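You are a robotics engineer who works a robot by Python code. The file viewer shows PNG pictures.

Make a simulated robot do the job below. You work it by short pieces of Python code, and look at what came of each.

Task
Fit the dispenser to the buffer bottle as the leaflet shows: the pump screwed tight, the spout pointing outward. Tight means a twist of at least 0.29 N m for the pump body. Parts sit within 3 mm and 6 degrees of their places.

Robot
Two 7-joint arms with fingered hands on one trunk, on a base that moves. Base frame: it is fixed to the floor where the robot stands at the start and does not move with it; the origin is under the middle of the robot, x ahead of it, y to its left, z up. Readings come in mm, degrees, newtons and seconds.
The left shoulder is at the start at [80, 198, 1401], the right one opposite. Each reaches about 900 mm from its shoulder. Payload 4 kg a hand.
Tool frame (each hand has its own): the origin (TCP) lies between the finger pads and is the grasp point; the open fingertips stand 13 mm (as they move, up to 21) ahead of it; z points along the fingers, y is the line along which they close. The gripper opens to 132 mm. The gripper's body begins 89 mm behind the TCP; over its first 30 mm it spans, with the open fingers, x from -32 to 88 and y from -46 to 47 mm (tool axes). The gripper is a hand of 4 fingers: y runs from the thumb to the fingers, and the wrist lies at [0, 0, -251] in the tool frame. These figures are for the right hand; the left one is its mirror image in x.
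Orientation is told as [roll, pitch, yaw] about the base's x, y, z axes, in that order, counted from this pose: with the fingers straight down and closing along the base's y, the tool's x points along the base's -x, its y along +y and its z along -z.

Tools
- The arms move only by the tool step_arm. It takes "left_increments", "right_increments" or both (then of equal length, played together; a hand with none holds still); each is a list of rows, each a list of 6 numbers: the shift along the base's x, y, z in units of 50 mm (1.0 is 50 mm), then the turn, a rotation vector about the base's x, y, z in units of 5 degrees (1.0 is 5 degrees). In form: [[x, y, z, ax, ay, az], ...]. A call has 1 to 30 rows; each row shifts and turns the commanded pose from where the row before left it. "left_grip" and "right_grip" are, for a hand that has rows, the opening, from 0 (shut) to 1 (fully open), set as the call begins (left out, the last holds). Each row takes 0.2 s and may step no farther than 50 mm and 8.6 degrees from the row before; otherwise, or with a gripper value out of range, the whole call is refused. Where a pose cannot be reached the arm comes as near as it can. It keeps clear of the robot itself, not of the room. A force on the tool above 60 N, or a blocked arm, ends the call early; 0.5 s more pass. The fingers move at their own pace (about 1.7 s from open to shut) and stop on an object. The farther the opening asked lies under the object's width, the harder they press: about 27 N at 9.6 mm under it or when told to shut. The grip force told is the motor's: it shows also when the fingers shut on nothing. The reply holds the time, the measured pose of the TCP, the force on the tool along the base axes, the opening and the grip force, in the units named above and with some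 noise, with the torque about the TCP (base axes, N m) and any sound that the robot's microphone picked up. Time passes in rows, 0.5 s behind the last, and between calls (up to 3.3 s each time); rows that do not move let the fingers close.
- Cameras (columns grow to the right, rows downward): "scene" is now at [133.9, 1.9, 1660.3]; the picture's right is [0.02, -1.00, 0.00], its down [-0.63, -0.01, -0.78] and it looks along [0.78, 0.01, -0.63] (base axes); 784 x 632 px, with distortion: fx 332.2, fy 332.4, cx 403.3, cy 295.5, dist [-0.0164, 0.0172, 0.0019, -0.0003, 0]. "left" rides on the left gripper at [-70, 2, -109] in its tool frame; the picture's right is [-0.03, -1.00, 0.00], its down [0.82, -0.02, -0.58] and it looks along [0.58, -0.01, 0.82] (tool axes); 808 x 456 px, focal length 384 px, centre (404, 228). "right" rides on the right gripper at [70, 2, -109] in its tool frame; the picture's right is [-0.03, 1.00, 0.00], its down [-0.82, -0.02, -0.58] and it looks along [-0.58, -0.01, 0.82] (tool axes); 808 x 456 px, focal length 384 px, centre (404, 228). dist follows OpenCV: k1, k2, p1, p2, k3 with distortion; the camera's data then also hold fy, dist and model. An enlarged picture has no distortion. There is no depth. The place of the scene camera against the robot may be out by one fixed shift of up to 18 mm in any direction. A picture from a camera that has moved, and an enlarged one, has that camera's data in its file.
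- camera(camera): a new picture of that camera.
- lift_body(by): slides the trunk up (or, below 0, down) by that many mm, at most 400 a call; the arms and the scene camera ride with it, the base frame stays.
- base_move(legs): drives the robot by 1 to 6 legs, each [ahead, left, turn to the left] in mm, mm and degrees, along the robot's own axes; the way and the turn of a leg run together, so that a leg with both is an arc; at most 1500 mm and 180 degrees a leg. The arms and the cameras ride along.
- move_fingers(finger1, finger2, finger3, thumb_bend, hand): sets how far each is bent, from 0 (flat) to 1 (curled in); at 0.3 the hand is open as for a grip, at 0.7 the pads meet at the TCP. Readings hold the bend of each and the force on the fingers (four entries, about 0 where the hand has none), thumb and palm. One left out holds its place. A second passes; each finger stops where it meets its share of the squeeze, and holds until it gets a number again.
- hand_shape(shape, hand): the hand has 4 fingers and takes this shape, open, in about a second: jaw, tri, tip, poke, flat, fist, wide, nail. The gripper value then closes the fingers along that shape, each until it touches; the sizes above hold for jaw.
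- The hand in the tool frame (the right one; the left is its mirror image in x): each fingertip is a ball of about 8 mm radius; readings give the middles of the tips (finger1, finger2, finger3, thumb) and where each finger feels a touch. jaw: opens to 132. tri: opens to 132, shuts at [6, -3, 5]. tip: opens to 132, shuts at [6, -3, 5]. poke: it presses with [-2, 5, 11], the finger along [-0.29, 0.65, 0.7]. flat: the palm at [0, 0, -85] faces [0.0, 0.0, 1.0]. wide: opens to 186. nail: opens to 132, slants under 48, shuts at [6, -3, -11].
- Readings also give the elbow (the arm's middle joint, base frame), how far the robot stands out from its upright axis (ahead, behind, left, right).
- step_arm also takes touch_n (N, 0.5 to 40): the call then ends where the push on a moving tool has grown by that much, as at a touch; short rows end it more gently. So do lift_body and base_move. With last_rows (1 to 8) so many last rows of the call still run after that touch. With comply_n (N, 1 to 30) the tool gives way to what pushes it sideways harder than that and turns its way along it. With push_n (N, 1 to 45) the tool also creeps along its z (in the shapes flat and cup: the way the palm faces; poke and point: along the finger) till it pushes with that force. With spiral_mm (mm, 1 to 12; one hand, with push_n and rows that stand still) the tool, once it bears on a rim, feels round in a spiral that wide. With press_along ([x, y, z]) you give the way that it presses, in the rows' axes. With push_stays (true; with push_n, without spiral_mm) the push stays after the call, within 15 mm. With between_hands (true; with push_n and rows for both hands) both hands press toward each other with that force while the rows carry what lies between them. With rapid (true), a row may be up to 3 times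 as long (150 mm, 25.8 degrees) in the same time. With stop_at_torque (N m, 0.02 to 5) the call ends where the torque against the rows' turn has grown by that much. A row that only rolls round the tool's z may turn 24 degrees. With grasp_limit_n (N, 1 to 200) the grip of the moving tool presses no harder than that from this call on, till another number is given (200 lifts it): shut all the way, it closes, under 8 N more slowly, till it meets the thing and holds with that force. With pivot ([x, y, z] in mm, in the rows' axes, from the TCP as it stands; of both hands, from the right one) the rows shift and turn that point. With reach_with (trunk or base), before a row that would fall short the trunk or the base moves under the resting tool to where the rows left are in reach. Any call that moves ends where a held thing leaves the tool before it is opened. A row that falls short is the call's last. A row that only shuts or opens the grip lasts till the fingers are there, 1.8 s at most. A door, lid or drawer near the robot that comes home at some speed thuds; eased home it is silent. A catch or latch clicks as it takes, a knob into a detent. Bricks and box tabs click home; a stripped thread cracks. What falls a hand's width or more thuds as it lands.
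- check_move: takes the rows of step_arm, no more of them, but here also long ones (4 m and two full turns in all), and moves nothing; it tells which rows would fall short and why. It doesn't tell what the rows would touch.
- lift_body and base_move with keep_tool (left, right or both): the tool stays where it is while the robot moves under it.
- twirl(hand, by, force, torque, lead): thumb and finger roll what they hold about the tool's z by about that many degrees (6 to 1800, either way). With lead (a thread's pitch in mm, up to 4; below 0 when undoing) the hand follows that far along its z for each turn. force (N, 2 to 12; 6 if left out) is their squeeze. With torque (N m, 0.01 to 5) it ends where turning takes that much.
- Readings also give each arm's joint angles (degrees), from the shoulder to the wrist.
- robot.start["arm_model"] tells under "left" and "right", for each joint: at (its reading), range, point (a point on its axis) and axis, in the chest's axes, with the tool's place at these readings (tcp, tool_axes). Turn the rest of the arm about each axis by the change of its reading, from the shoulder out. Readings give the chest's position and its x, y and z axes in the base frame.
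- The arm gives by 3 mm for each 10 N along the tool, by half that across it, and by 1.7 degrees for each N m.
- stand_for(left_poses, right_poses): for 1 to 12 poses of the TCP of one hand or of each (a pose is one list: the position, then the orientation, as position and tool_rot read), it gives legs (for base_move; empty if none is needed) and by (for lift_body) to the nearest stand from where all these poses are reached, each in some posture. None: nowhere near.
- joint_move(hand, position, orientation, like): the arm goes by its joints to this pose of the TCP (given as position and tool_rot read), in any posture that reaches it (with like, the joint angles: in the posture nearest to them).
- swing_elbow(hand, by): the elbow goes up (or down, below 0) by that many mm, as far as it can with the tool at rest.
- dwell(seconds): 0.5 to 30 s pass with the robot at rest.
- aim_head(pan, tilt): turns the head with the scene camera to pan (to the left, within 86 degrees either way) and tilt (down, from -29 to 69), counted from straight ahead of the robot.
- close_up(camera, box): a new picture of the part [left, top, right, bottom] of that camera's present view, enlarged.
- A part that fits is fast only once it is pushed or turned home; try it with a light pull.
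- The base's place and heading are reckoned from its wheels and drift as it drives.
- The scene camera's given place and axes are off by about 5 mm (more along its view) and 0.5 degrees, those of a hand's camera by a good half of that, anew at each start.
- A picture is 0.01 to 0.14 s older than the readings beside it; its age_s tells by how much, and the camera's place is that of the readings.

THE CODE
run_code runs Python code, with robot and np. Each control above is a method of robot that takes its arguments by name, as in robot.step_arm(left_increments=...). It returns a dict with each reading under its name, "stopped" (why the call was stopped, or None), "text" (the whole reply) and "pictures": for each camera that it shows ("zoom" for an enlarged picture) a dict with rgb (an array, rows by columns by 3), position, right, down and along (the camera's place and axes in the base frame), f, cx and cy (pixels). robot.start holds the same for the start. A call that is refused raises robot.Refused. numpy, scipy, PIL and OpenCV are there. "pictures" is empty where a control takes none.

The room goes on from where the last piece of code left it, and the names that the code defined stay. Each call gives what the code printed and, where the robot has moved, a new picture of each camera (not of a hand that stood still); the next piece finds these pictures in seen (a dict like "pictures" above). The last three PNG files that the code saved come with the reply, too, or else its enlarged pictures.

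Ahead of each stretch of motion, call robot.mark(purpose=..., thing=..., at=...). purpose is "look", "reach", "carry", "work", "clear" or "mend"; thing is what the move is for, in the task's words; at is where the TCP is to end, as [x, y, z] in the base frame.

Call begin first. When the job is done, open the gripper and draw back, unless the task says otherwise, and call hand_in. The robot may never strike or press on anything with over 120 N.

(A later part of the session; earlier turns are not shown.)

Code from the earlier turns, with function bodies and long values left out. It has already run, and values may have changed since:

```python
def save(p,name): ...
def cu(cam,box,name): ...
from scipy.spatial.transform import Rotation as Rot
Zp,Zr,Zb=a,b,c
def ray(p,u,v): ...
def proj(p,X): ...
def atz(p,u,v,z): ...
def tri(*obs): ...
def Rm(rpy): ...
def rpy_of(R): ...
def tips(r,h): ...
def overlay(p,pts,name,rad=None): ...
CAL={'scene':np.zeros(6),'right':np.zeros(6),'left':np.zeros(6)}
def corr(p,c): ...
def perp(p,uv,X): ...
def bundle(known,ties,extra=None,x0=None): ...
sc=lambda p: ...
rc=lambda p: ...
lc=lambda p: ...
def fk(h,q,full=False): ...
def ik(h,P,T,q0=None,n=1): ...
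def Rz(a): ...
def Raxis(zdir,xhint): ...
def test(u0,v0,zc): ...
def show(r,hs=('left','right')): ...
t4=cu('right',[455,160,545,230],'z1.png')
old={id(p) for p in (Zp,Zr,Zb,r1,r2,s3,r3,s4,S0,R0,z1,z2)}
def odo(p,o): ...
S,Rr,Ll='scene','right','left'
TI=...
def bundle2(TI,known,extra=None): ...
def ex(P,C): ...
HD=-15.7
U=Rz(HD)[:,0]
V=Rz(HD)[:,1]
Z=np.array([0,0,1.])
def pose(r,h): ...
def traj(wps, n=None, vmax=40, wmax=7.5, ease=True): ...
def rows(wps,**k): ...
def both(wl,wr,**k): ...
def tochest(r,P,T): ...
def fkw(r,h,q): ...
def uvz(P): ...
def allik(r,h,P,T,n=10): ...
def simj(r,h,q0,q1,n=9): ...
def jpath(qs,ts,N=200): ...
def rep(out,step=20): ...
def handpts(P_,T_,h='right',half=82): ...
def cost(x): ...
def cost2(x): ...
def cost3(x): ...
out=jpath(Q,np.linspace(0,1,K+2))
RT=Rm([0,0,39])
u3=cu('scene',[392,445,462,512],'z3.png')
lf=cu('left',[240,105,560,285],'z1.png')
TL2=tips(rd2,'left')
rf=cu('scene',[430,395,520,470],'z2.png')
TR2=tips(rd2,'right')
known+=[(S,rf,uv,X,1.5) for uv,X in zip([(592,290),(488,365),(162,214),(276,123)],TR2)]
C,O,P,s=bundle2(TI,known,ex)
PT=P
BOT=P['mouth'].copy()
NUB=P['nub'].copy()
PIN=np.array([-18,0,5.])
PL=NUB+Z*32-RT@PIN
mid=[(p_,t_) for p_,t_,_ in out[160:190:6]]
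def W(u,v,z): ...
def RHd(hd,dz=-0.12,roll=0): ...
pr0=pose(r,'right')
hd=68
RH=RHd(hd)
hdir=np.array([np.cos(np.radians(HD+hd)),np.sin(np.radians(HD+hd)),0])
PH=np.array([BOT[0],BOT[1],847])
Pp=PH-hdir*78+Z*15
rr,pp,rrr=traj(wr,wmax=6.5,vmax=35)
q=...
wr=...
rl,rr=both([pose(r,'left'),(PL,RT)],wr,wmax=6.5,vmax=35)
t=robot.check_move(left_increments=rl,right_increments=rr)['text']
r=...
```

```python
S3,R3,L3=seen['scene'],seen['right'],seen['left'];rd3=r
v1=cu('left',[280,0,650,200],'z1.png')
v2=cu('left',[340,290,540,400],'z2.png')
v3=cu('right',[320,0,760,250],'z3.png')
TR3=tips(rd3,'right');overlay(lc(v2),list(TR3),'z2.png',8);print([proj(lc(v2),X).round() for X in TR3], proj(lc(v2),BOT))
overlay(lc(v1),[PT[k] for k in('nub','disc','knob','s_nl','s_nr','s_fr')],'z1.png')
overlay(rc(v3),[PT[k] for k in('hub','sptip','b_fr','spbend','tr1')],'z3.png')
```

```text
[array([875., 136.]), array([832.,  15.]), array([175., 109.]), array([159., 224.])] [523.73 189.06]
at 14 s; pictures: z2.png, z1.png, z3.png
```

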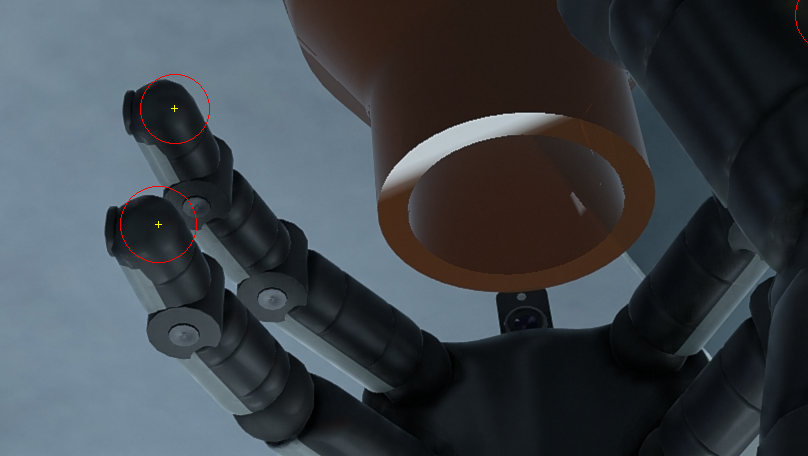

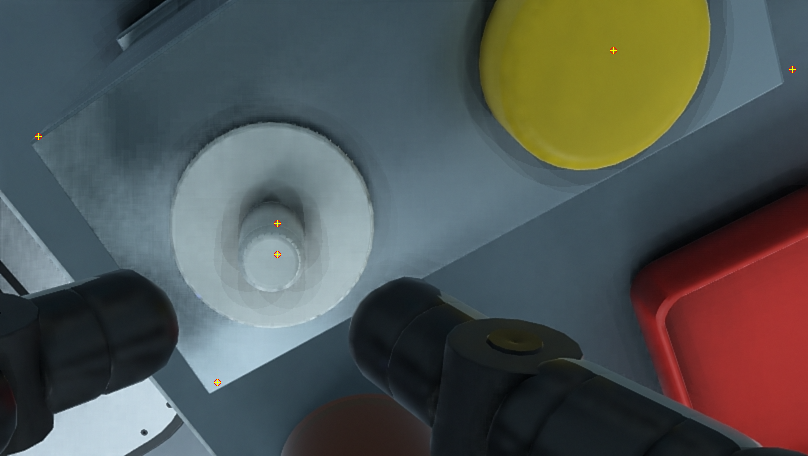

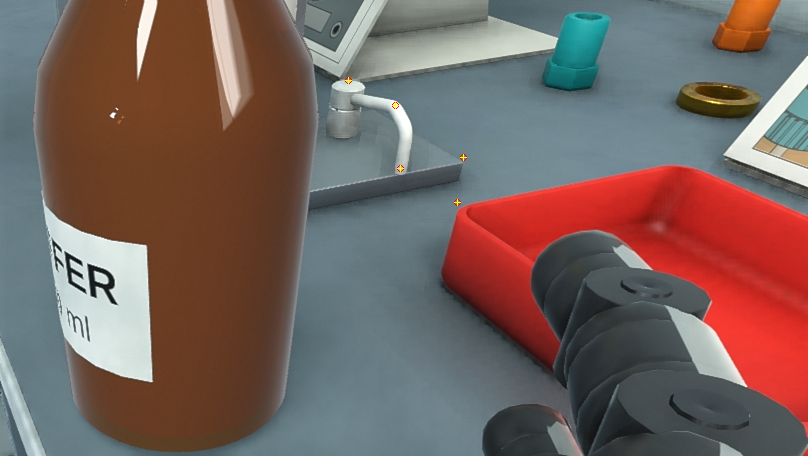

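```python
for k,uv in dict(s_nl=(34,144),s_nr=(211,392),s_fr=(782,83),nub=(271,262),disc=(273,226.5)).items(): TI[k].append((Ll,v1,uv))
TI['mouth'].append((Ll,v2,(516.5,206)))
for k,uv in dict(hub=(347,85),b_fr=(462,163),sptip=(402,172)).items(): TI[k].append((Rr,v3,uv))
known+=[(Ll,v2,(163,112),TR3[2],1.5),(Ll,v2,(149,229),TR3[3],1.5)]
C,O,P,s=bundle2(TI,known,ex);CAL.update(C);ODO=O;PT=P
print(C,O,s.cost,np.abs(s.fun).max())
for k in P: print(k,P[k])
def circ(p,pts,z):
    X=np.array([atz(p,u,v,z)[:2] for u,v in pts]);A=np.c_[2*X,np.ones(len(X))];b=(X**2).sum(1);c=np.linalg.lstsq(A,b,rcond=None)[0]
    R=np.sqrt(c[2]+c[:2]@c[:2]);return c[:2].round(2),round(R,2),np.abs(np.linalg.norm(X-c[:2],axis=1)-R).max().round(2)
for z in (932,935,938):
    print(z,circ(lc(v2),[(377,212),(655,192),(530,112),(505,292),(420,150),(620,255)],z),circ(rc(t4),[(210,258),(611,205),(445,60),(378,404)],z),circ(sc(u3),[(308,176),(498,184),(400,84),(405,277)],z))
# bottle from the right camera: silhouette and base
for uv in [(72,395),(287,400),(185,451)]: print(atz(rc(v3),*uv,798))
```

```text
{'scene': array([-3.07, 14.9 , -6.95, -0.04,  0.4 ,  0.16]), 'right': array([ 0.02, -0.48, -3.9 ,  0.1 , -0.61,  0.13]), 'left': array([ 1.59,  0.06,  2.16,  0.18,  0.13, -0.18])} [ 1.84  5.58 -0.02] 56.847841377289505 3.193666210686059
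mouth [703.28   4.21 939.43]
b_nr [743.43  92.82 807.46]
b_fr [908.37  36.57 807.03]
b_nl [768.3  168.29 807.19]
s_nl [765.99 164.65 926.7 ]
s_nr [747.03 108.53 926.8 ]
s_fr [860.51  69.66 926.45]
s_fl [879.71 126.6  926.54]
tubetip [783.43 121.02 815.18]
nub [782.92 121.6  945.62]
disc [783.22 121.62 928.51]
knob [840.35 102.4  943.04]
plbot [841.47 101.87 866.75]
sptip [875.96  47.72 807.53]
spbend [881.02  60.82 832.17]
hub [892.05  98.2  832.37]
nip [914.75 240.7  852.99]
barbase [926.88 279.74 843.98]
blk1 [905.22 235.22 840.69]
blk2 [920.18 229.89 840.71]
tr1 [821.33 -13.17 830.24]
tr2 [ 781.2  -130.94  830.09]
932 (array([696.89,  -4.02]), np.float64(21.36), np.float64(0.66)) (array([708.16,   4.44]), np.float64(20.93), np.float64(0.03)) (array([707.25,   3.25]), np.float64(20.87), np.float64(0.06))
935 (array([699.26,  -0.99]), np.float64(20.95), np.float64(0.65)) (array([706.22,   4.17]), np.float64(20.65), np.float64(0.03)) (array([706.01,   3.82]), np.float64(20.78), np.float64(0.06))
938 (array([701.62,   2.03]), np.float64(20.54), np.float64(0.63)) (array([704.29,   3.89]), np.float64(20.38), np.float64(0.03)) (array([704.78,   4.4 ]), np.float64(20.69), np.float64(0.06))
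[674.    20.67 798.  ]
[725.76 -26.37 798.  ]
[685.89 -23.3  798.  ]
at 14 s; pictures: none, as the robot has not moved
```

```python
BOT=np.array([703.6,4.0,939.4]);NUB=np.array([783.0,121.6,945.6]);PIN=np.array([-17.9,0,4.6])
CMD={'left':(PL.copy(),RT),'right':(Pp.copy(),RH)}
PH=np.array([BOT[0],BOT[1],850])-hdir*1
PG=np.array([NUB[0],NUB[1],939.0])-RT@PIN
rl,rr=both([pose(r,'left'),(PG,RT)],[pose(r,'right'),(PH,RH)],vmax=18)
r=robot.step_arm(left_increments=rl,right_increments=rr);show(r);print(PG,PH)
if r['stopped'] is None:
    robot.mark(purpose='reach',thing='buffer bottle (hold it steady)',at=[float(x) for x in PH])
    r=robot.step_arm(right_increments=[[0]*6],right_grip=0.0);show(r);print(r['right_finger forces'],r['right_fingertips'])
w1=cu('left',[290,70,510,220],'z1.png')
```

```text
t 15.8 stopped: None
left [767.8, 110.2, 945.5] [-0.1, -0.1, 39.2] F [0.5, 0.0, -0.2] T [0.02, -0.02, 0.0] gap 26.1 gf 0.1 q [-18.0, -13.1, 56.1, 65.1, 127.5, 137.9, -69.3]
right [702.5, 2.3, 852.7] [0.1, 82.8, -127.6] F [-0.2, 0.2, 0.0] T [-0.01, 0.01, 0.0] gap 132.0 gf 0.0 q [17.8, -11.7, 22.4, 47.4, 116.8, -99.6, -0.9]
[769.09 110.34 943.6 ] [702.99   3.21 850.  ]
t 19.3 stopped: None
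left [768.8, 110.2, 944.2] [-0.1, -0.1, 39.2] F [0.3, -0.3, 0.0] T [0.02, 0.0, -0.02] gap 26.1 gf 0.2 q [-17.9, -13.1, 56.0, 65.1, 127.5, 137.8, -69.3]
right [702.7, 2.1, 852.7] [0.6, 82.8, -127.3] F [0.2, 0.0, 0.2] T [-0.06, 0.0, 0.0] gap 61.4 gf 27.2 q [17.8, -11.7, 22.4, 47.4, 116.7, -99.6, -0.9]
[24.6, 24.8, 23.7, 0.0, 25.5, 0.1] [[18.2, 36.4, 4.9], [-17.2, 38.0, 5.5], [-17.9, -38.6, 5.2], [17.7, -39.8, 5.6]]
at 19 s; pictures: scene, right, left, z1.png
```

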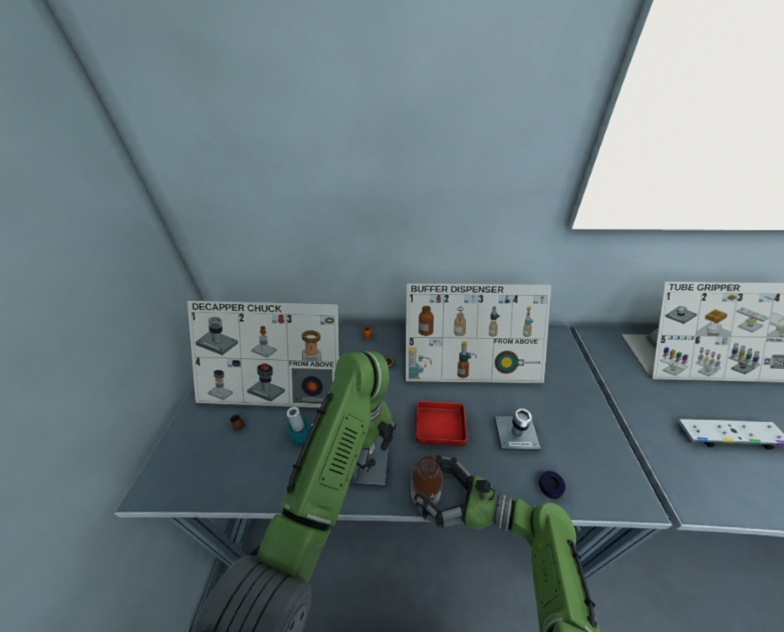

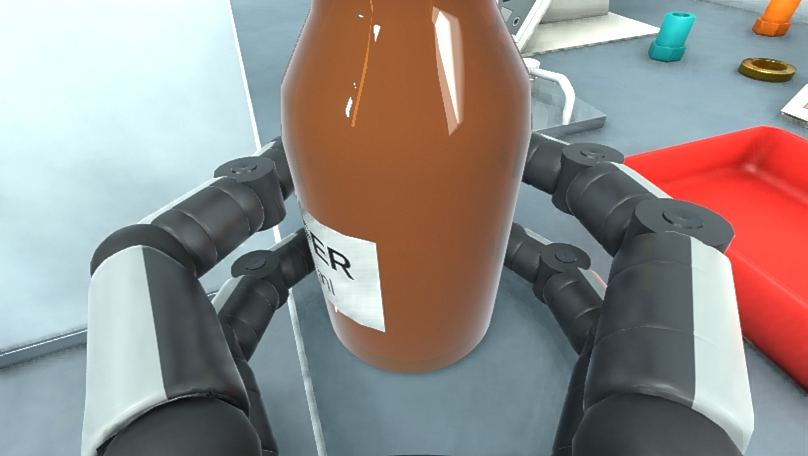

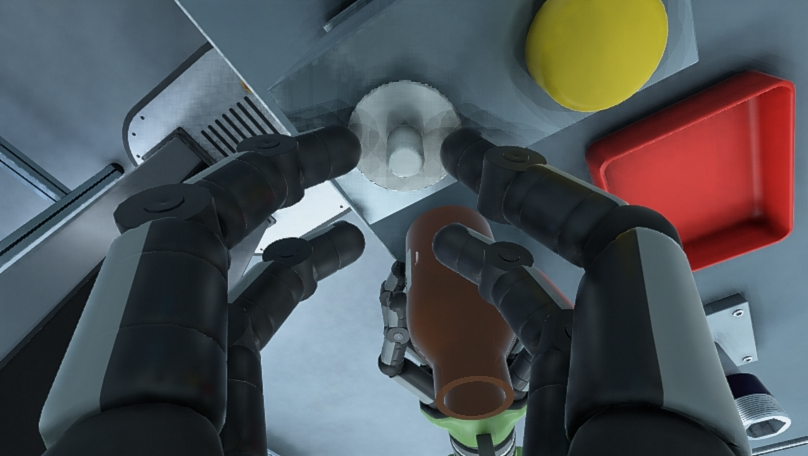

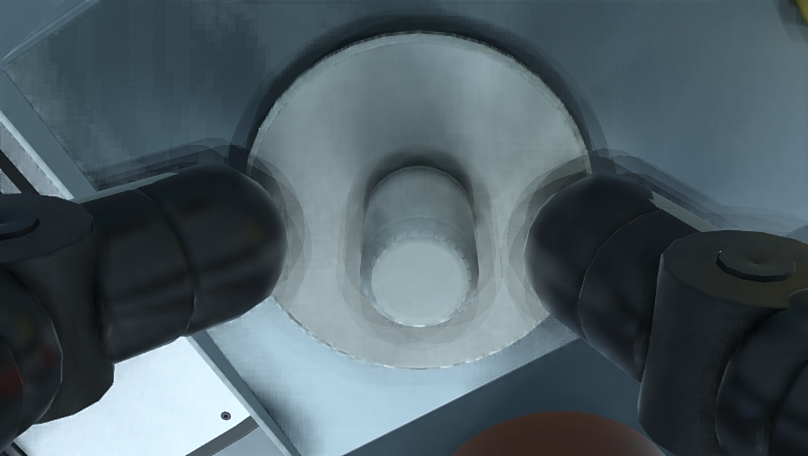

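```python
L4,R4,S4=seen['left'],seen['right'],seen['scene'];rd4=r
def totool(r,h,X):
    P_,T_=pose(r,h);return T_.T@(np.array(X)-P_)
nb=atz(lc(w1),420,281,945.6);print(nb,totool(r,'left',nb))
print(circ(lc(w1),[(420,32),(420,368),(270,110),(570,112),(310,325),(540,315)],928.5))
print('tips seen',[totool(r,'left',atz(lc(w1),*uv,939.8)) for uv in [(213,238),(597,248)]],r['left_fingertips'])
w2=cu('left',[410,360,540,430],'z1.png');w3=cu('scene',[400,448,470,518],'z2.png')
print(proj(lc(w2),BOT),proj(sc(w3),BOT))
```

```text
[783.41 121.31 945.6 ] [-18.35  -0.63  -1.37]
(array([783.57, 121.47]), np.float64(19.31), np.float64(0.46))
tips seen [array([-19.74,  20.56,   4.4 ]), array([-19.84, -18.79,   4.47])] [[-17.7, 19.5, 4.2], [18.8, 19.4, 4.9], [18.8, -20.3, 4.6], [-18.0, -19.7, 4.2]]
[400.48 253.86] [330.84 160.47]
at 19 s; pictures: z1.png, z2.png
```

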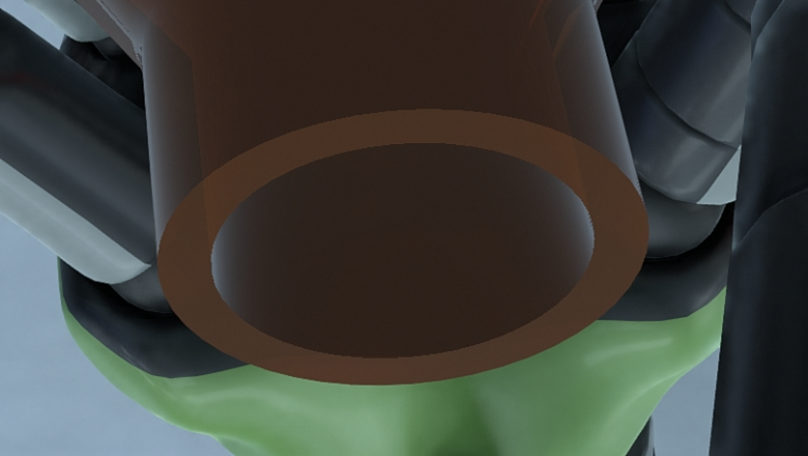

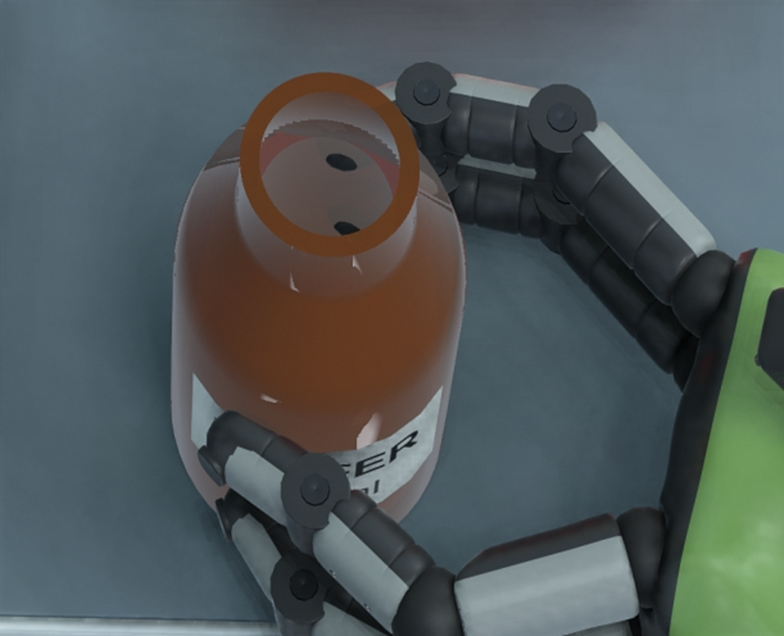

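```python
def lin(d,n,ease=False):
    d=np.array(d,float);w=np.ones(n)
    if ease and n>=4: w[0]=.5;w[-1]=.45;w[-2]=.85
    w/=w.sum();return [[*(d*k/50),0,0,0] for k in w]
d=RT@np.array([0.6,-1.0,0])-Z*0.5
r=robot.step_arm(left_increments=lin(d,1)+[[0]*6]*3,left_grip=0.0,grasp_limit_n=14);show(r,['left']);print(r['left_finger forces'],r['left_fingertips'])
w1=cu('left',[290,70,510,220],'z1.png')
if r['stopped'] is None and max(r['left_finger forces'])>3:
    robot.mark(purpose='carry',thing='intake tube',at=[float(x) for x in (BOT+Z*16-RT@PIN)])
    r=robot.step_arm(left_increments=lin([0,0,14],2)+lin([0,0,122],6,True));show(r,['left']);print(r['left_finger forces'],r['left_fingertips'])
    w4=cu('left',[290,20,510,220],'z2.png')
```

```text
t 20.6 stopped: None
left [768.6, 109.3, 943.5] [-0.1, -0.2, 39.2] F [0.3, 0.0, 1.2] T [0.01, -0.02, 0.0] gap 10.7 gf 13.3 q [-18.0, -12.9, 55.9, 65.1, 127.6, 137.7, -69.1]
[1.5, 0.0, 0.0, 0.0, 2.3, 0.0] [[-18.0, 19.4, 4.7], [18.2, 7.1, 4.9], [18.0, -7.1, 5.2], [-18.2, -13.5, 4.4]]
at 21 s; pictures: scene, left, z1.png
```

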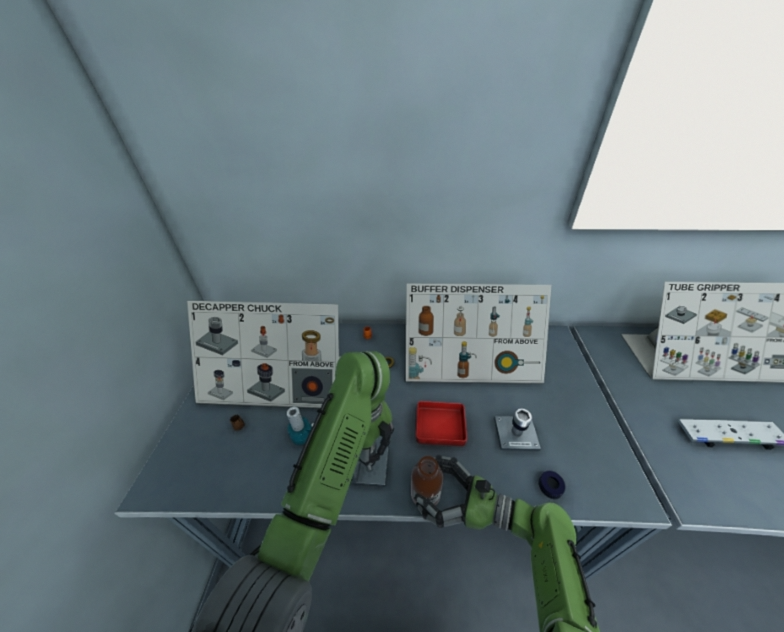

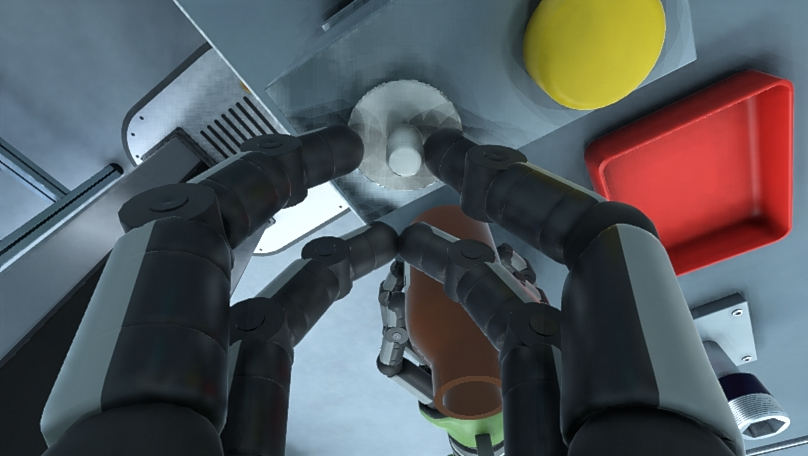

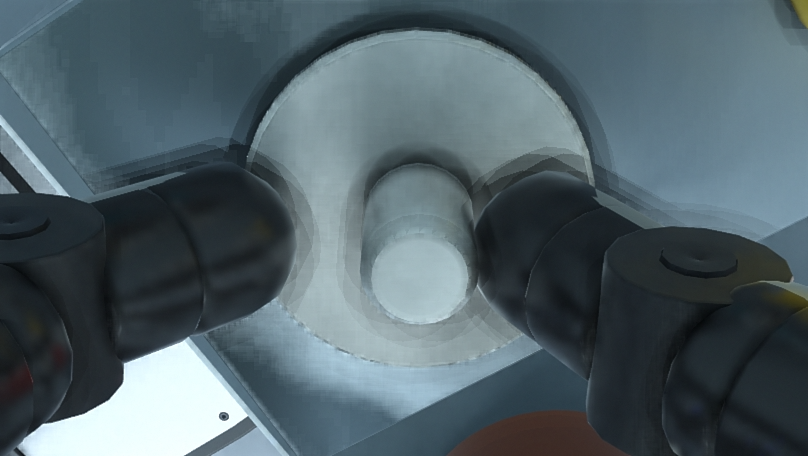

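```python
print(r['text'])
```

```text
clock: 20.6
left_position: [768.6, 109.3, 943.5]
left_tool_rot: [-0.1, -0.2, 39.2]
left_contact_force: [0.3, 0.0, 1.2]
left_mean force: [-0.05, 0.71, 1.17]
left_ft_torque: [0.01, -0.02, 0.0]
left_finger_gap: 10.7
left_gripper_force: 13.3
left_shape: tip
left_bend: [0.63, 0.7, 0.7, 0.66]
left_finger forces: [1.5, 0.0, 0.0, 0.0, 2.3, 0.0]
left_fingertips: [[-18.0, 19.4, 4.7], [18.2, 7.1, 4.9], [18.0, -7.1, 5.2], [-18.2, -13.5, 4.4]]
left_touch: [[-18.2, 18.7, 13.7], -, -, [-18.1, -10.6, 9.1]]
left_joint angles: [-18.0, -12.9, 55.9, 65.1, 127.6, 137.7, -69.1]
left_elbow: [517.5, 277.8, 1138.5]
right_position: [702.6, 2.1, 852.7]
right_tool_rot: [0.6, 82.8, -127.3]
right_contact_force: [-0.1, 0.5, 0.1]
right_mean force: [0.44, 0.1, 0.09]
right_ft_torque: [-0.01, 0.01, 0.0]
right_finger_gap: 61.4
right_gripper_force: 27.2
right_shape: jaw
right_bend: [0.52, 0.52, 0.51, 0.51]
right_finger forces: [24.5, 24.7, 23.9, 0.0, 25.5, 0.0]
right_fingertips: [[18.2, 36.4, 4.9], [-17.2, 38.0, 5.5], [-17.9, -38.6, 5.2], [17.7, -39.8, 5.6]]
right_touch: [[18.5, 32.7, 5.5], [-18.3, 33.1, 4.7], [-18.4, -34.6, 5.3], [17.5, -34.4, 5.7]]
right_joint angles: [17.8, -11.7, 22.4, 47.4, 116.7, -99.6, -0.9]
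right_elbow: [348.5, -63.8, 1073.3]
left joints allow a turn about the tool's z of: [110.0, -260.0]
trunk travel left (down, up): [-810.0, 30.0]
robot x, y, heading: [296.5, 168.8, -15.7]
stands out: [531.0, 275.0, 283.0, 341.0]
chest position: [300.9, 166.2, 1398.4]
chest axes: [[0.9619, -0.2734, -0.0015], [0.2734, 0.9619, 0.0003], [0.0014, -0.0007, 1.0]]
head pan, tilt: [0.9, 39.0]
stops so far: 2
at 21 s; pictures: none, as the robot has not moved
```

```python
r=robot.step_arm(left_increments=lin([0,0,1.6],1)+[[0]*6]*3,left_grip=0.0,grasp_limit_n=14);show(r,['left']);print(r['left_finger forces'],r['left_fingertips'],r.get('left_touch'))
w1=cu('left',[290,70,510,220],'z1.png')
ff=r['left_finger forces']
if r['stopped'] is None and min(ff[0],ff[4])>3 and r['left_fingertips'][0][1]<16:
    robot.mark(purpose='carry',thing='intake tube',at=[float(x) for x in (BOT+Z*16-RT@PIN)])
    r=robot.step_arm(left_increments=lin([0,0,14],2)+lin([0,0,122],6,True));show(r,['left']);print(r['left_finger forces'],r['left_fingertips'])
    w4=cu('left',[290,20,510,220],'z2.png')
```

```text
t 21.7 stopped: None
left [768.9, 110.1, 945.3] [0.0, -0.1, 39.2] F [-0.2, 0.6, -0.4] T [-0.02, -0.01, 0.01] gap 10.0 gf 14.1 q [-18.0, -13.0, 56.1, 65.0, 127.4, 137.9, -69.3]
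[12.0, 0.0, 0.0, 0.0, 14.9, 0.0] [[-17.9, 20.3, 6.7], [18.1, 5.2, 3.6], [17.9, -5.2, 4.3], [-18.4, -11.1, 3.5]] [[-17.9, 19.5, 14.9], None, None, [-19.0, -6.9, 6.7]]
at 22 s; pictures: scene, z1.png
```

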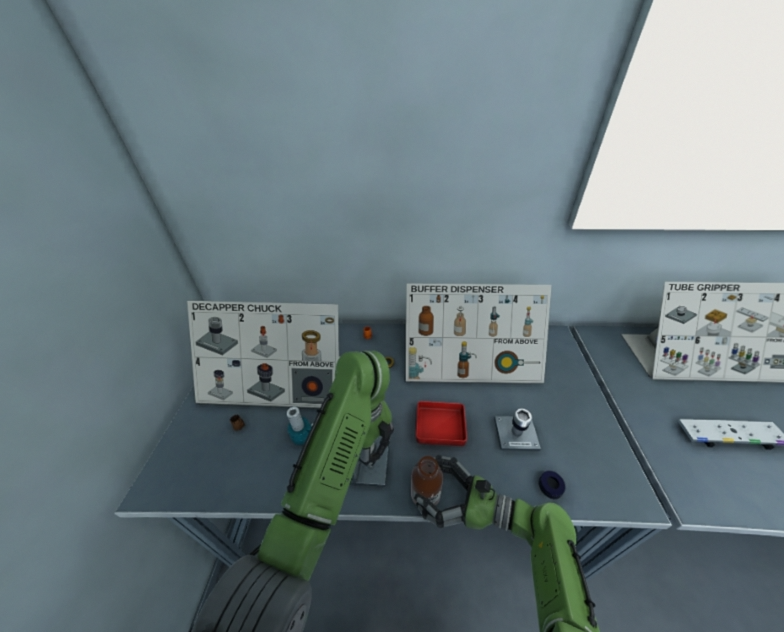

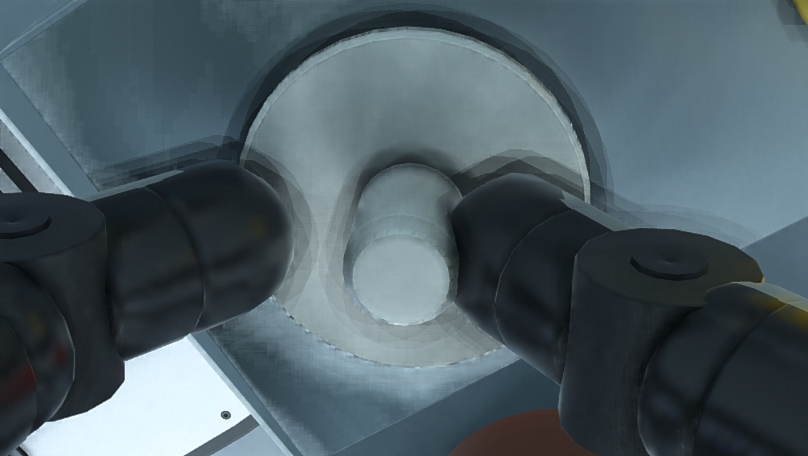

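```python
robot.mark(purpose='mend',thing='intake tube (fingertip caught on its disc)',at=[768.8,110.0,946.3])
r=robot.step_arm(left_increments=lin([0,0,1.0],1)+[[0]*6]*1,left_grip=0.16,grasp_limit_n=12);show(r,['left']);print(r['left_finger forces'],r['left_fingertips'],r.get('left_touch'))
if max(r['left_finger forces'])<0.6:
    r=robot.step_arm(left_increments=[[0]*6],left_grip=0.0,grasp_limit_n=12);show(r,['left']);print(r['left_finger forces'],r['left_fingertips'],r.get('left_touch'))
w1=cu('left',[290,70,510,220],'z1.png')
```

```text
t 22.6 stopped: None
left [769.4, 109.0, 947.4] [-0.1, -0.2, 39.2] F [0.2, -0.5, 0.1] T [0.01, 0.01, 0.01] gap 17.4 gf 0.1 q [-18.0, -12.8, 56.3, 64.8, 127.3, 138.1, -69.5]
[0.1, 0.1, 0.1, 0.1, 0.1, 0.0] [[-17.5, 24.3, 5.8], [17.7, 10.8, 4.1], [17.8, -10.9, 4.4], [-19.5, -16.1, 3.7]] None
t 23.7 stopped: None
left [769.4, 109.0, 947.2] [-0.1, -0.1, 39.2] F [0.9, -1.3, 0.2] T [0.0, -0.03, 0.0] gap 3.3 gf 12.0 q [-18.0, -12.8, 56.3, 64.8, 127.3, 138.1, -69.5]
[9.3, 0.1, 0.0, 0.0, 9.9, 0.1] [[-18.1, 12.1, 4.6], [18.3, 4.1, 4.1], [17.6, -5.1, 3.6], [-19.3, -10.0, 5.1]] [[-18.2, 7.3, 5.6], None, None, [-19.0, -4.7, 5.4]]
at 24 s; pictures: scene, left, z1.png
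```

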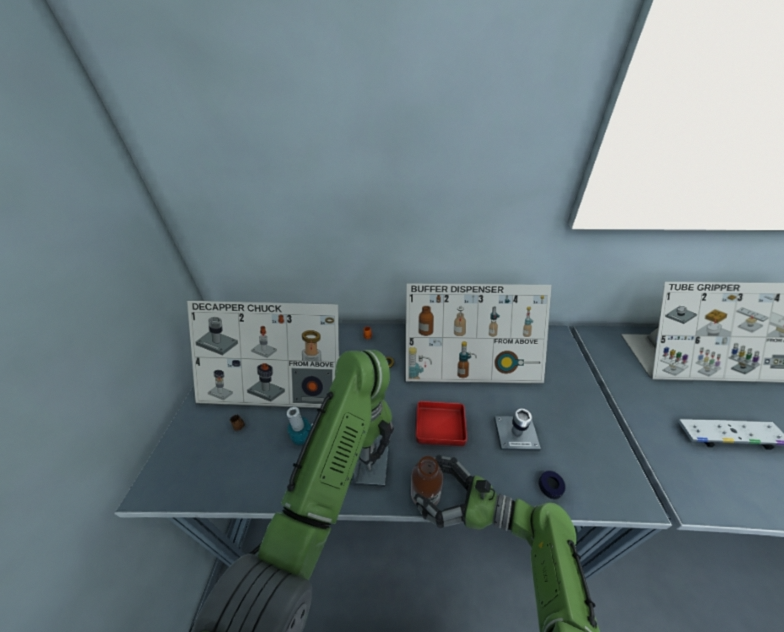

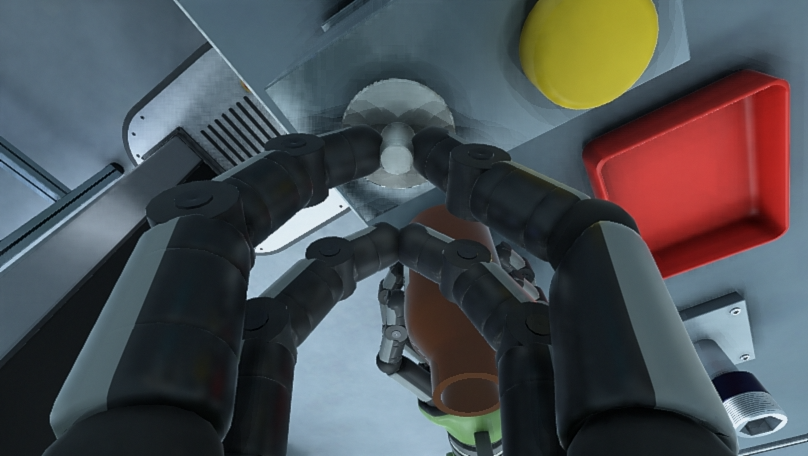

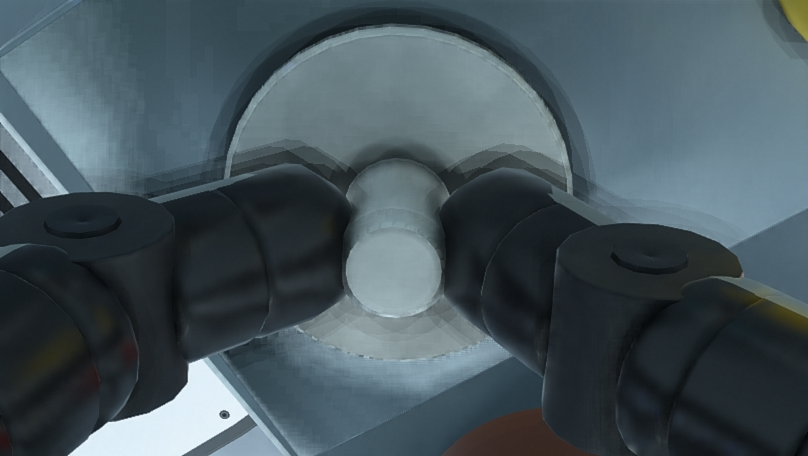

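```python
P0,T0=pose(r,'left');PIN=np.array([-18.6,1.2,5.4])
Pa=np.array([BOT[0],BOT[1],0])-RT@PIN;Pa[2]=P0[2]+148
rl=lin([0,0,8],1)+rows([(P0+Z*8,T0),(P0+Z*122,T0),(P0+Z*140+(Pa-P0)*[.08,.08,0],T0),(P0+Z*150+(Pa-P0)*[.4,.4,0],T0),(Pa,T0)],vmax=22)
t=robot.check_move(left_increments=rl)['text'];print(len(rl),t)
if 'every row' in t:
    robot.mark(purpose='carry',thing='intake tube',at=[float(Pa[0]),float(Pa[1]),960.0])
    r=robot.step_arm(left_increments=rl);show(r,['left']);print(r['left_finger forces'],r['left_fingertips'],Pa)
    w4=cu('left',[290,20,510,220],'z1.png');w5=cu('scene',[385,405,485,505],'z2.png')
```

```text
15 every row is in reach
left fingertips at the last pose, as now bent (base frame): [[695.0, 11.0, 1090.0], [672.0, -17.0, 1090.0], [678.0, -25.0, 1090.0], [710.0, -5.0, 1090.0]]
t 27.2 stopped: None
left [688.8, -8.9, 1093.5] [0.0, -0.2, 39.2] F [0.0, -0.6, 1.2] T [0.02, 0.0, -0.03] gap 3.6 gf 11.9 q [-37.3, -9.7, 87.4, 40.8, 104.4, 165.0, -72.9]
[10.9, 0.1, 0.0, 0.0, 10.9, 0.0] [[-18.1, 12.1, 4.6], [18.3, 4.1, 4.1], [17.6, -5.1, 3.6], [-19.3, -10.0, 5.1]] [ 689.9    -8.64 1095.2 ]
at 27 s; pictures: scene, left, z1.png, z2.png
```

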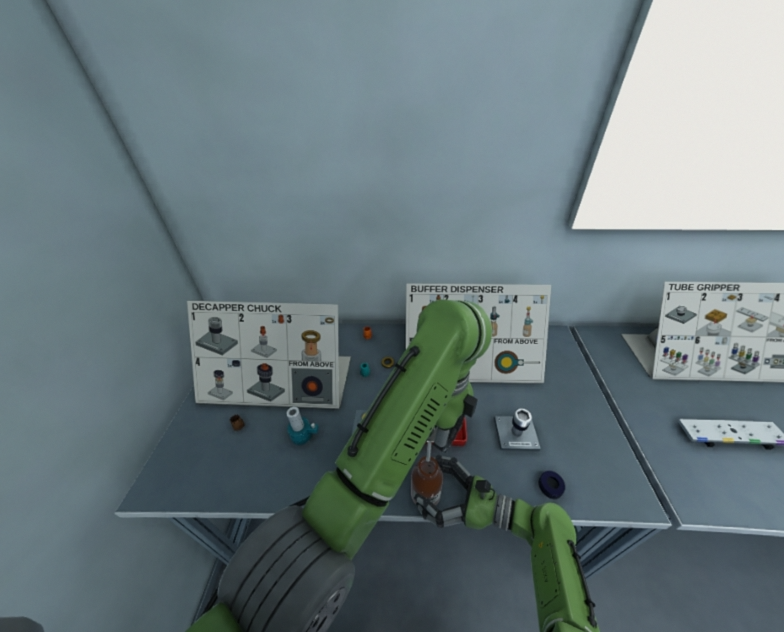

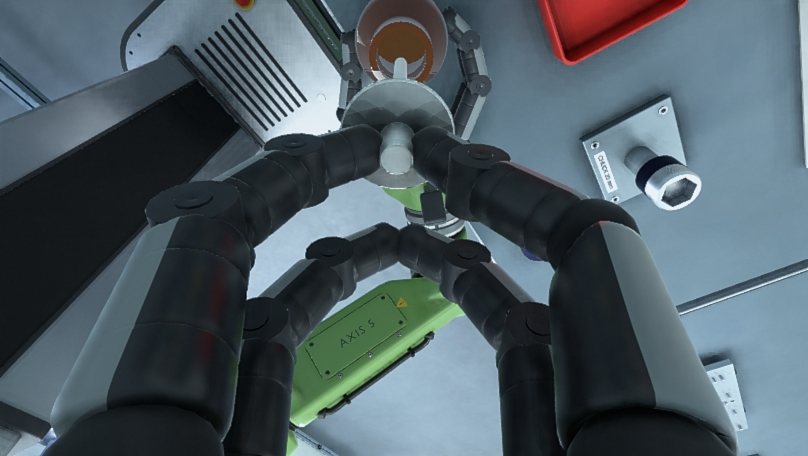

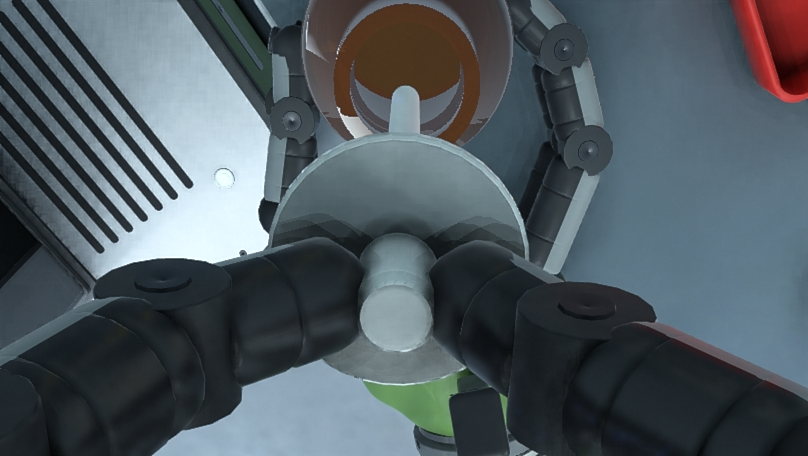

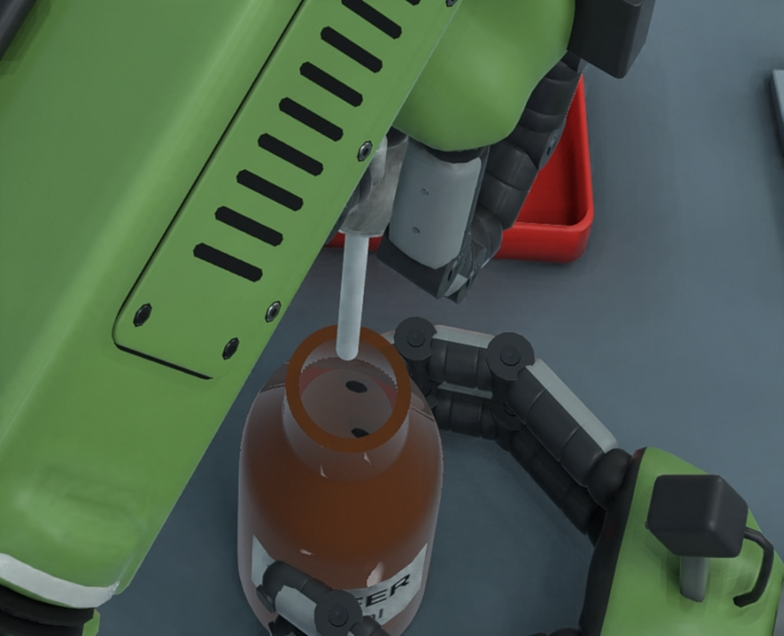

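```python
rd5=r;S5=seen['scene'];L5=seen['left']
print('tip',tri((lc(w4),405,99),(sc(w5),347,349)),'mouth',tri((lc(w4),407,78),(sc(w5),348,387)),tri((lc(w4),407,78),(sc(w5),348,387),(lc(w2),402.5,252)))
P0,T0=pose(r,'left');print('nub',P0+T0@PIN)
x1=cu('scene',[275,398,335,452],'z1.png')
x2=cu('left',[340,10,460,90],'z2.png')
```

```text
tip (array([704.3,   4.9, 964.7]), [0.5, 0.5]) mouth (array([704.3,   3.8, 936.8]), [0.2, 0.2]) (array([704. ,   4.1, 939. ]), [0.7, 0.5, 0.4])
nub [ 702.47    3.8  1088.16]
at 27 s; pictures: z1.png, z2.png
```

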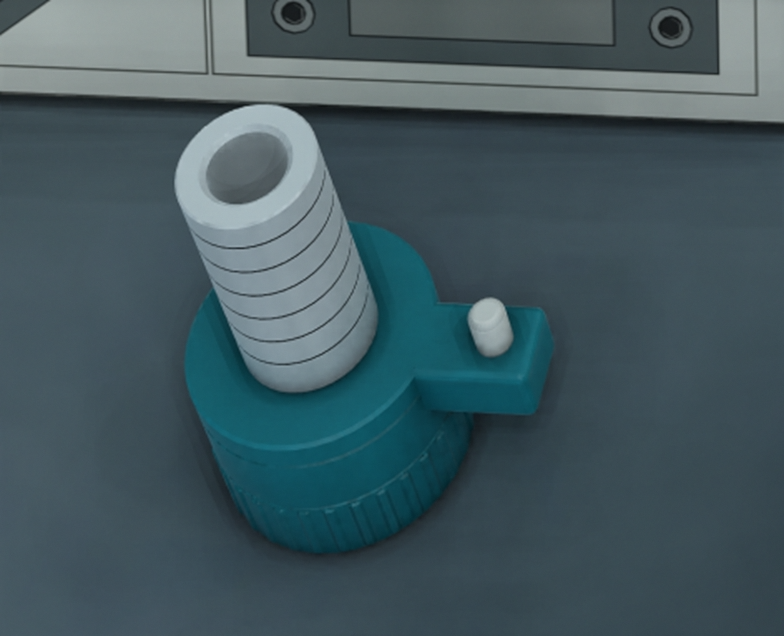

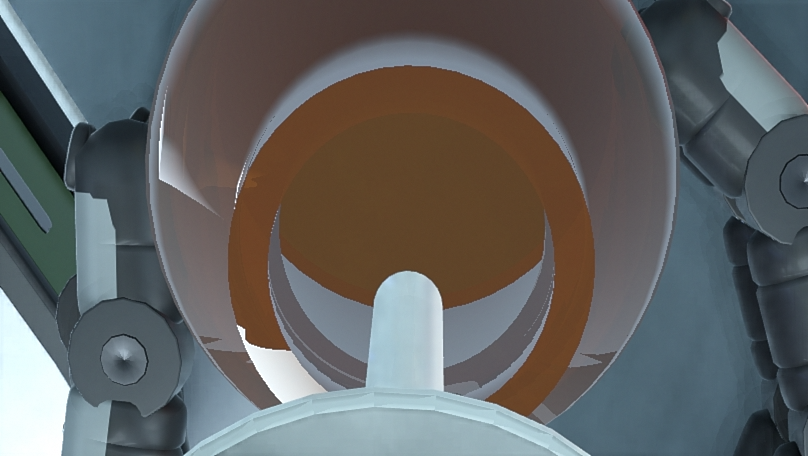

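```python
r=robot.step_arm(left_increments=lin([0.7,0.1,-126],7,True));show(r,['left']);print(pose(r,'left')[0]+RT@PIN)
if r['stopped'] is None:
    e=BOT+[0.3,0,0]-(pose(r,'left')[0]+RT@PIN);e[2]=0;print(e)
    r=robot.step_arm(left_increments=lin(e-Z*3,1)+lin([0,0,-12],8),touch_n=2.5);show(r);print(r['left_finger forces'],r['left_fingertips'],pose(r,'left')[0]+RT@PIN)
    w4=cu('left',[290,60,510,220],'z1.png');w5=cu('scene',[392,432,472,512],'z2.png')
```

```text
t 29.1 stopped: None
left [689.3, -7.4, 968.9] [0.0, -0.2, 39.2] F [0.2, 0.2, -1.6] T [-0.01, 0.03, 0.01] gap 3.6 gf 11.6 q [-37.2, -10.3, 63.9, 53.9, 128.1, 136.9, -49.3]
[703.     5.24 963.5 ]
[ 0.9  -1.24  0.  ]
t 31.3 stopped: stopped in row 9 (left hand): the force on the tool changed by as much as was asked; the commanded pose now lies on the row's line, as far along as the tool got
left [691.2, -10.2, 957.8] [0.0, -0.2, 39.2] F [-1.6, -0.9, 0.7] T [-0.03, 0.01, 0.0] gap 3.6 gf 11.9 q [-37.2, -9.3, 61.4, 54.2, 129.7, 134.6, -47.7]
right [702.8, 0.8, 852.8] [0.3, 82.9, -127.6] F [0.3, 0.3, -0.5] T [-0.05, 0.02, 0.01] gap 61.4 gf 27.4 q [17.8, -11.4, 22.2, 47.1, 116.7, -99.5, -1.2]
[11.6, 0.0, 0.0, 0.1, 11.6, 0.0] [[-18.1, 12.1, 4.6], [18.3, 4.1, 4.1], [17.6, -5.1, 3.6], [-19.3, -10.0, 5.1]] [704.9    2.44 952.4 ]
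at 31 s; pictures: scene, left, z1.png, z2.png
```

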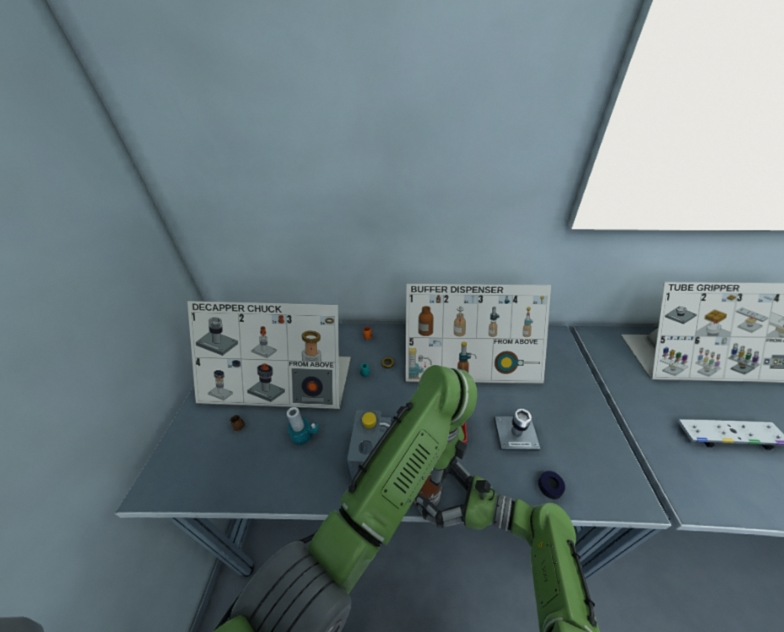

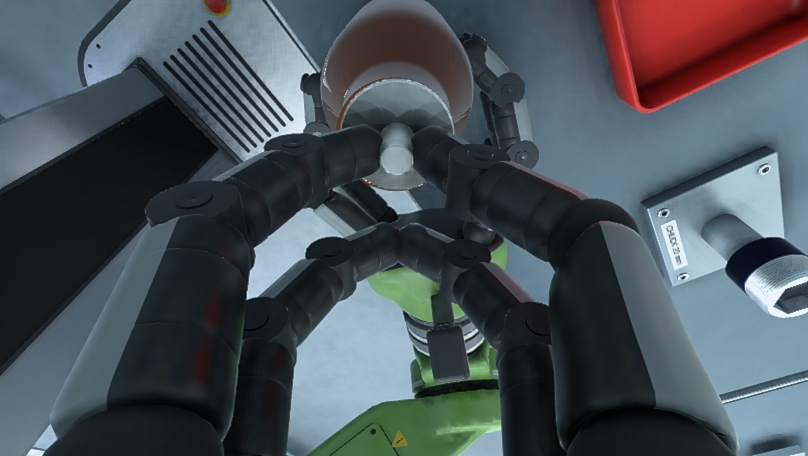

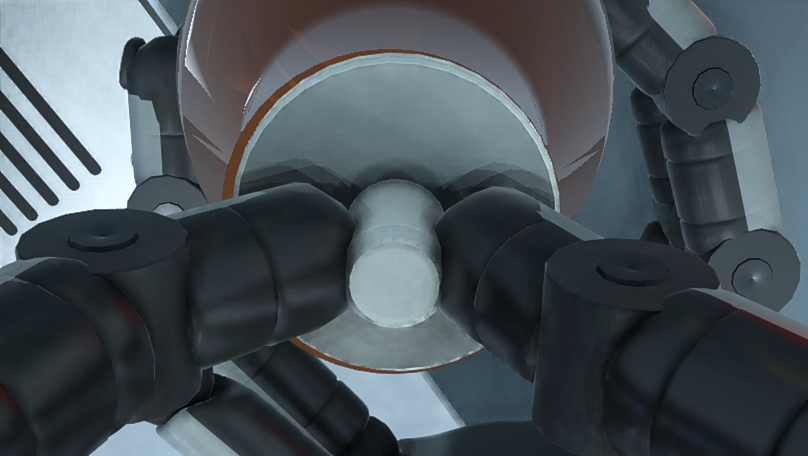

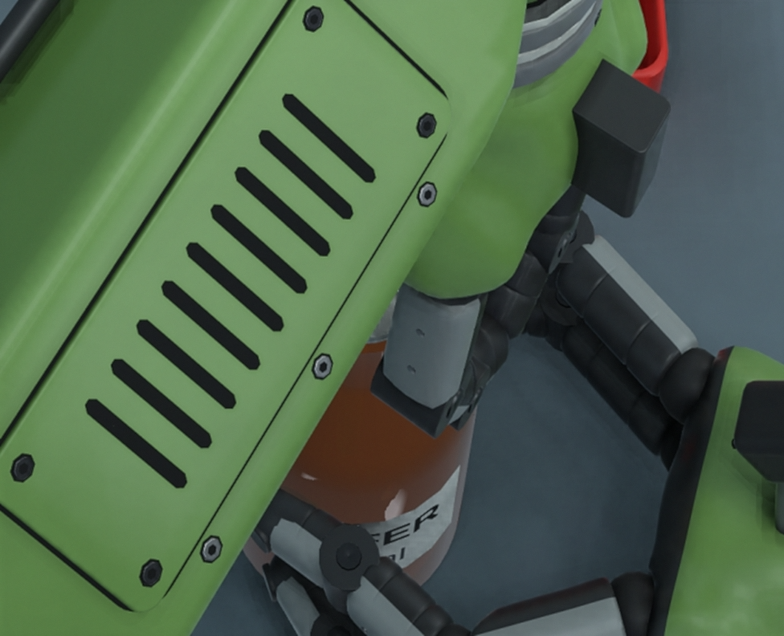

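```python
old.add(id(Zp))
bt=tri((sc(odo(Zp,ODO)),297,162),(sc(x1),247,167));print('barrel top',bt)
print('teal top',circ(sc(x1),[(186,365),(290,450),(400,240),(436,285),(220,425),(380,412)],844),'barrel',circ(sc(x1),[(175,182),(322,150),(265,104),(232,229)],907))
print('leaflet',uvz(atz(sc(S5),196,402,800)),uvz(atz(sc(S5),341,408,800)),'pump',uvz(PT['barbase']))
print('blk',[atz(sc(x1),*uv,841) for uv in [(417,376),(524,374),(544,308),(439,303)]],atz(sc(x1),487,312,853))
robot.mark(purpose='clear',thing='intake tube',at=[691,-10,1000])
r=robot.hand_shape(shape='jaw',hand='left');show(r,['left'])
PUMP=np.array([926.6,279.9,844]);RP=Rm([0,0,72.7])
P0,T0=pose(r,'left')
rl=rows([(P0,T0),(P0+Z*42+[4,6,0],T0),(np.array([800,140,1005]),Rm([0,0,57])),(PUMP+[-8,-10,125],Rm([0,0,71.5])),(PUMP+Z*96,RP)],vmax=40)
t=robot.check_move(left_increments=rl)['text'];print(len(rl),t)
if 'every row' in t:
    robot.mark(purpose='reach',thing='pump body',at=[float(PUMP[0]),float(PUMP[1]),837.0])
    r=robot.step_arm(left_increments=rl,left_grip=0.62,grasp_limit_n=200);show(r)
    y1=cu('left',[280,20,530,220],'z1.png');y2=cu('scene',[400,448,460,508],'z2.png')
```

```text
barrel top (array([927.5, 280.2, 907.5]), [0.1, 0.1])
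teal top (array([925.75, 279.01]), np.float64(26.62), np.float64(0.61)) barrel (array([928.02, 279.99]), np.float64(14.76), np.float64(0.2))
leaflet [913.72 851.27 800.  ] [896.91 425.65 800.  ] pump [816.6  520.12 843.98]
blk [array([911.18, 257.92, 841.  ]), array([905.46, 235.31, 841.  ]), array([920.1 , 229.96, 841.  ]), array([927.48, 252.37, 841.  ])] [914.95 240.68 853.  ]
t 32.2 stopped: None
left [691.4, -9.9, 957.6] [0.0, -0.2, 39.2] F [-0.6, -0.3, 0.6] T [-0.04, 0.0, 0.01] gap 123.2 gf 0.1 q [-37.2, -9.3, 61.4, 54.1, 129.7, 134.6, -47.8]
13 every row is in reach
left fingertips at the last pose, as now bent (base frame): [[861.0, 318.0, 934.0], [851.0, 284.0, 934.0], [990.0, 240.0, 934.0], [1002.0, 275.0, 934.0]]
t 36.1 stopped: None
left [926.1, 279.0, 938.6] [-0.2, 0.1, 72.6] F [0.4, -0.5, -1.0] T [0.01, -0.01, 0.04] gap 81.4 gf 0.1 q [9.4, 10.1, 47.2, 42.6, 136.8, 124.2, -54.3]
right [703.7, 1.2, 851.4] [0.4, 82.8, -127.4] F [-0.6, -1.2, 0.2] T [-0.01, 0.01, 0.02] gap 61.4 gf 26.6 q [17.8, -11.5, 22.2, 47.2, 116.8, -99.6, -1.2]
at 36 s; pictures: scene, left, z1.png, z2.png
```

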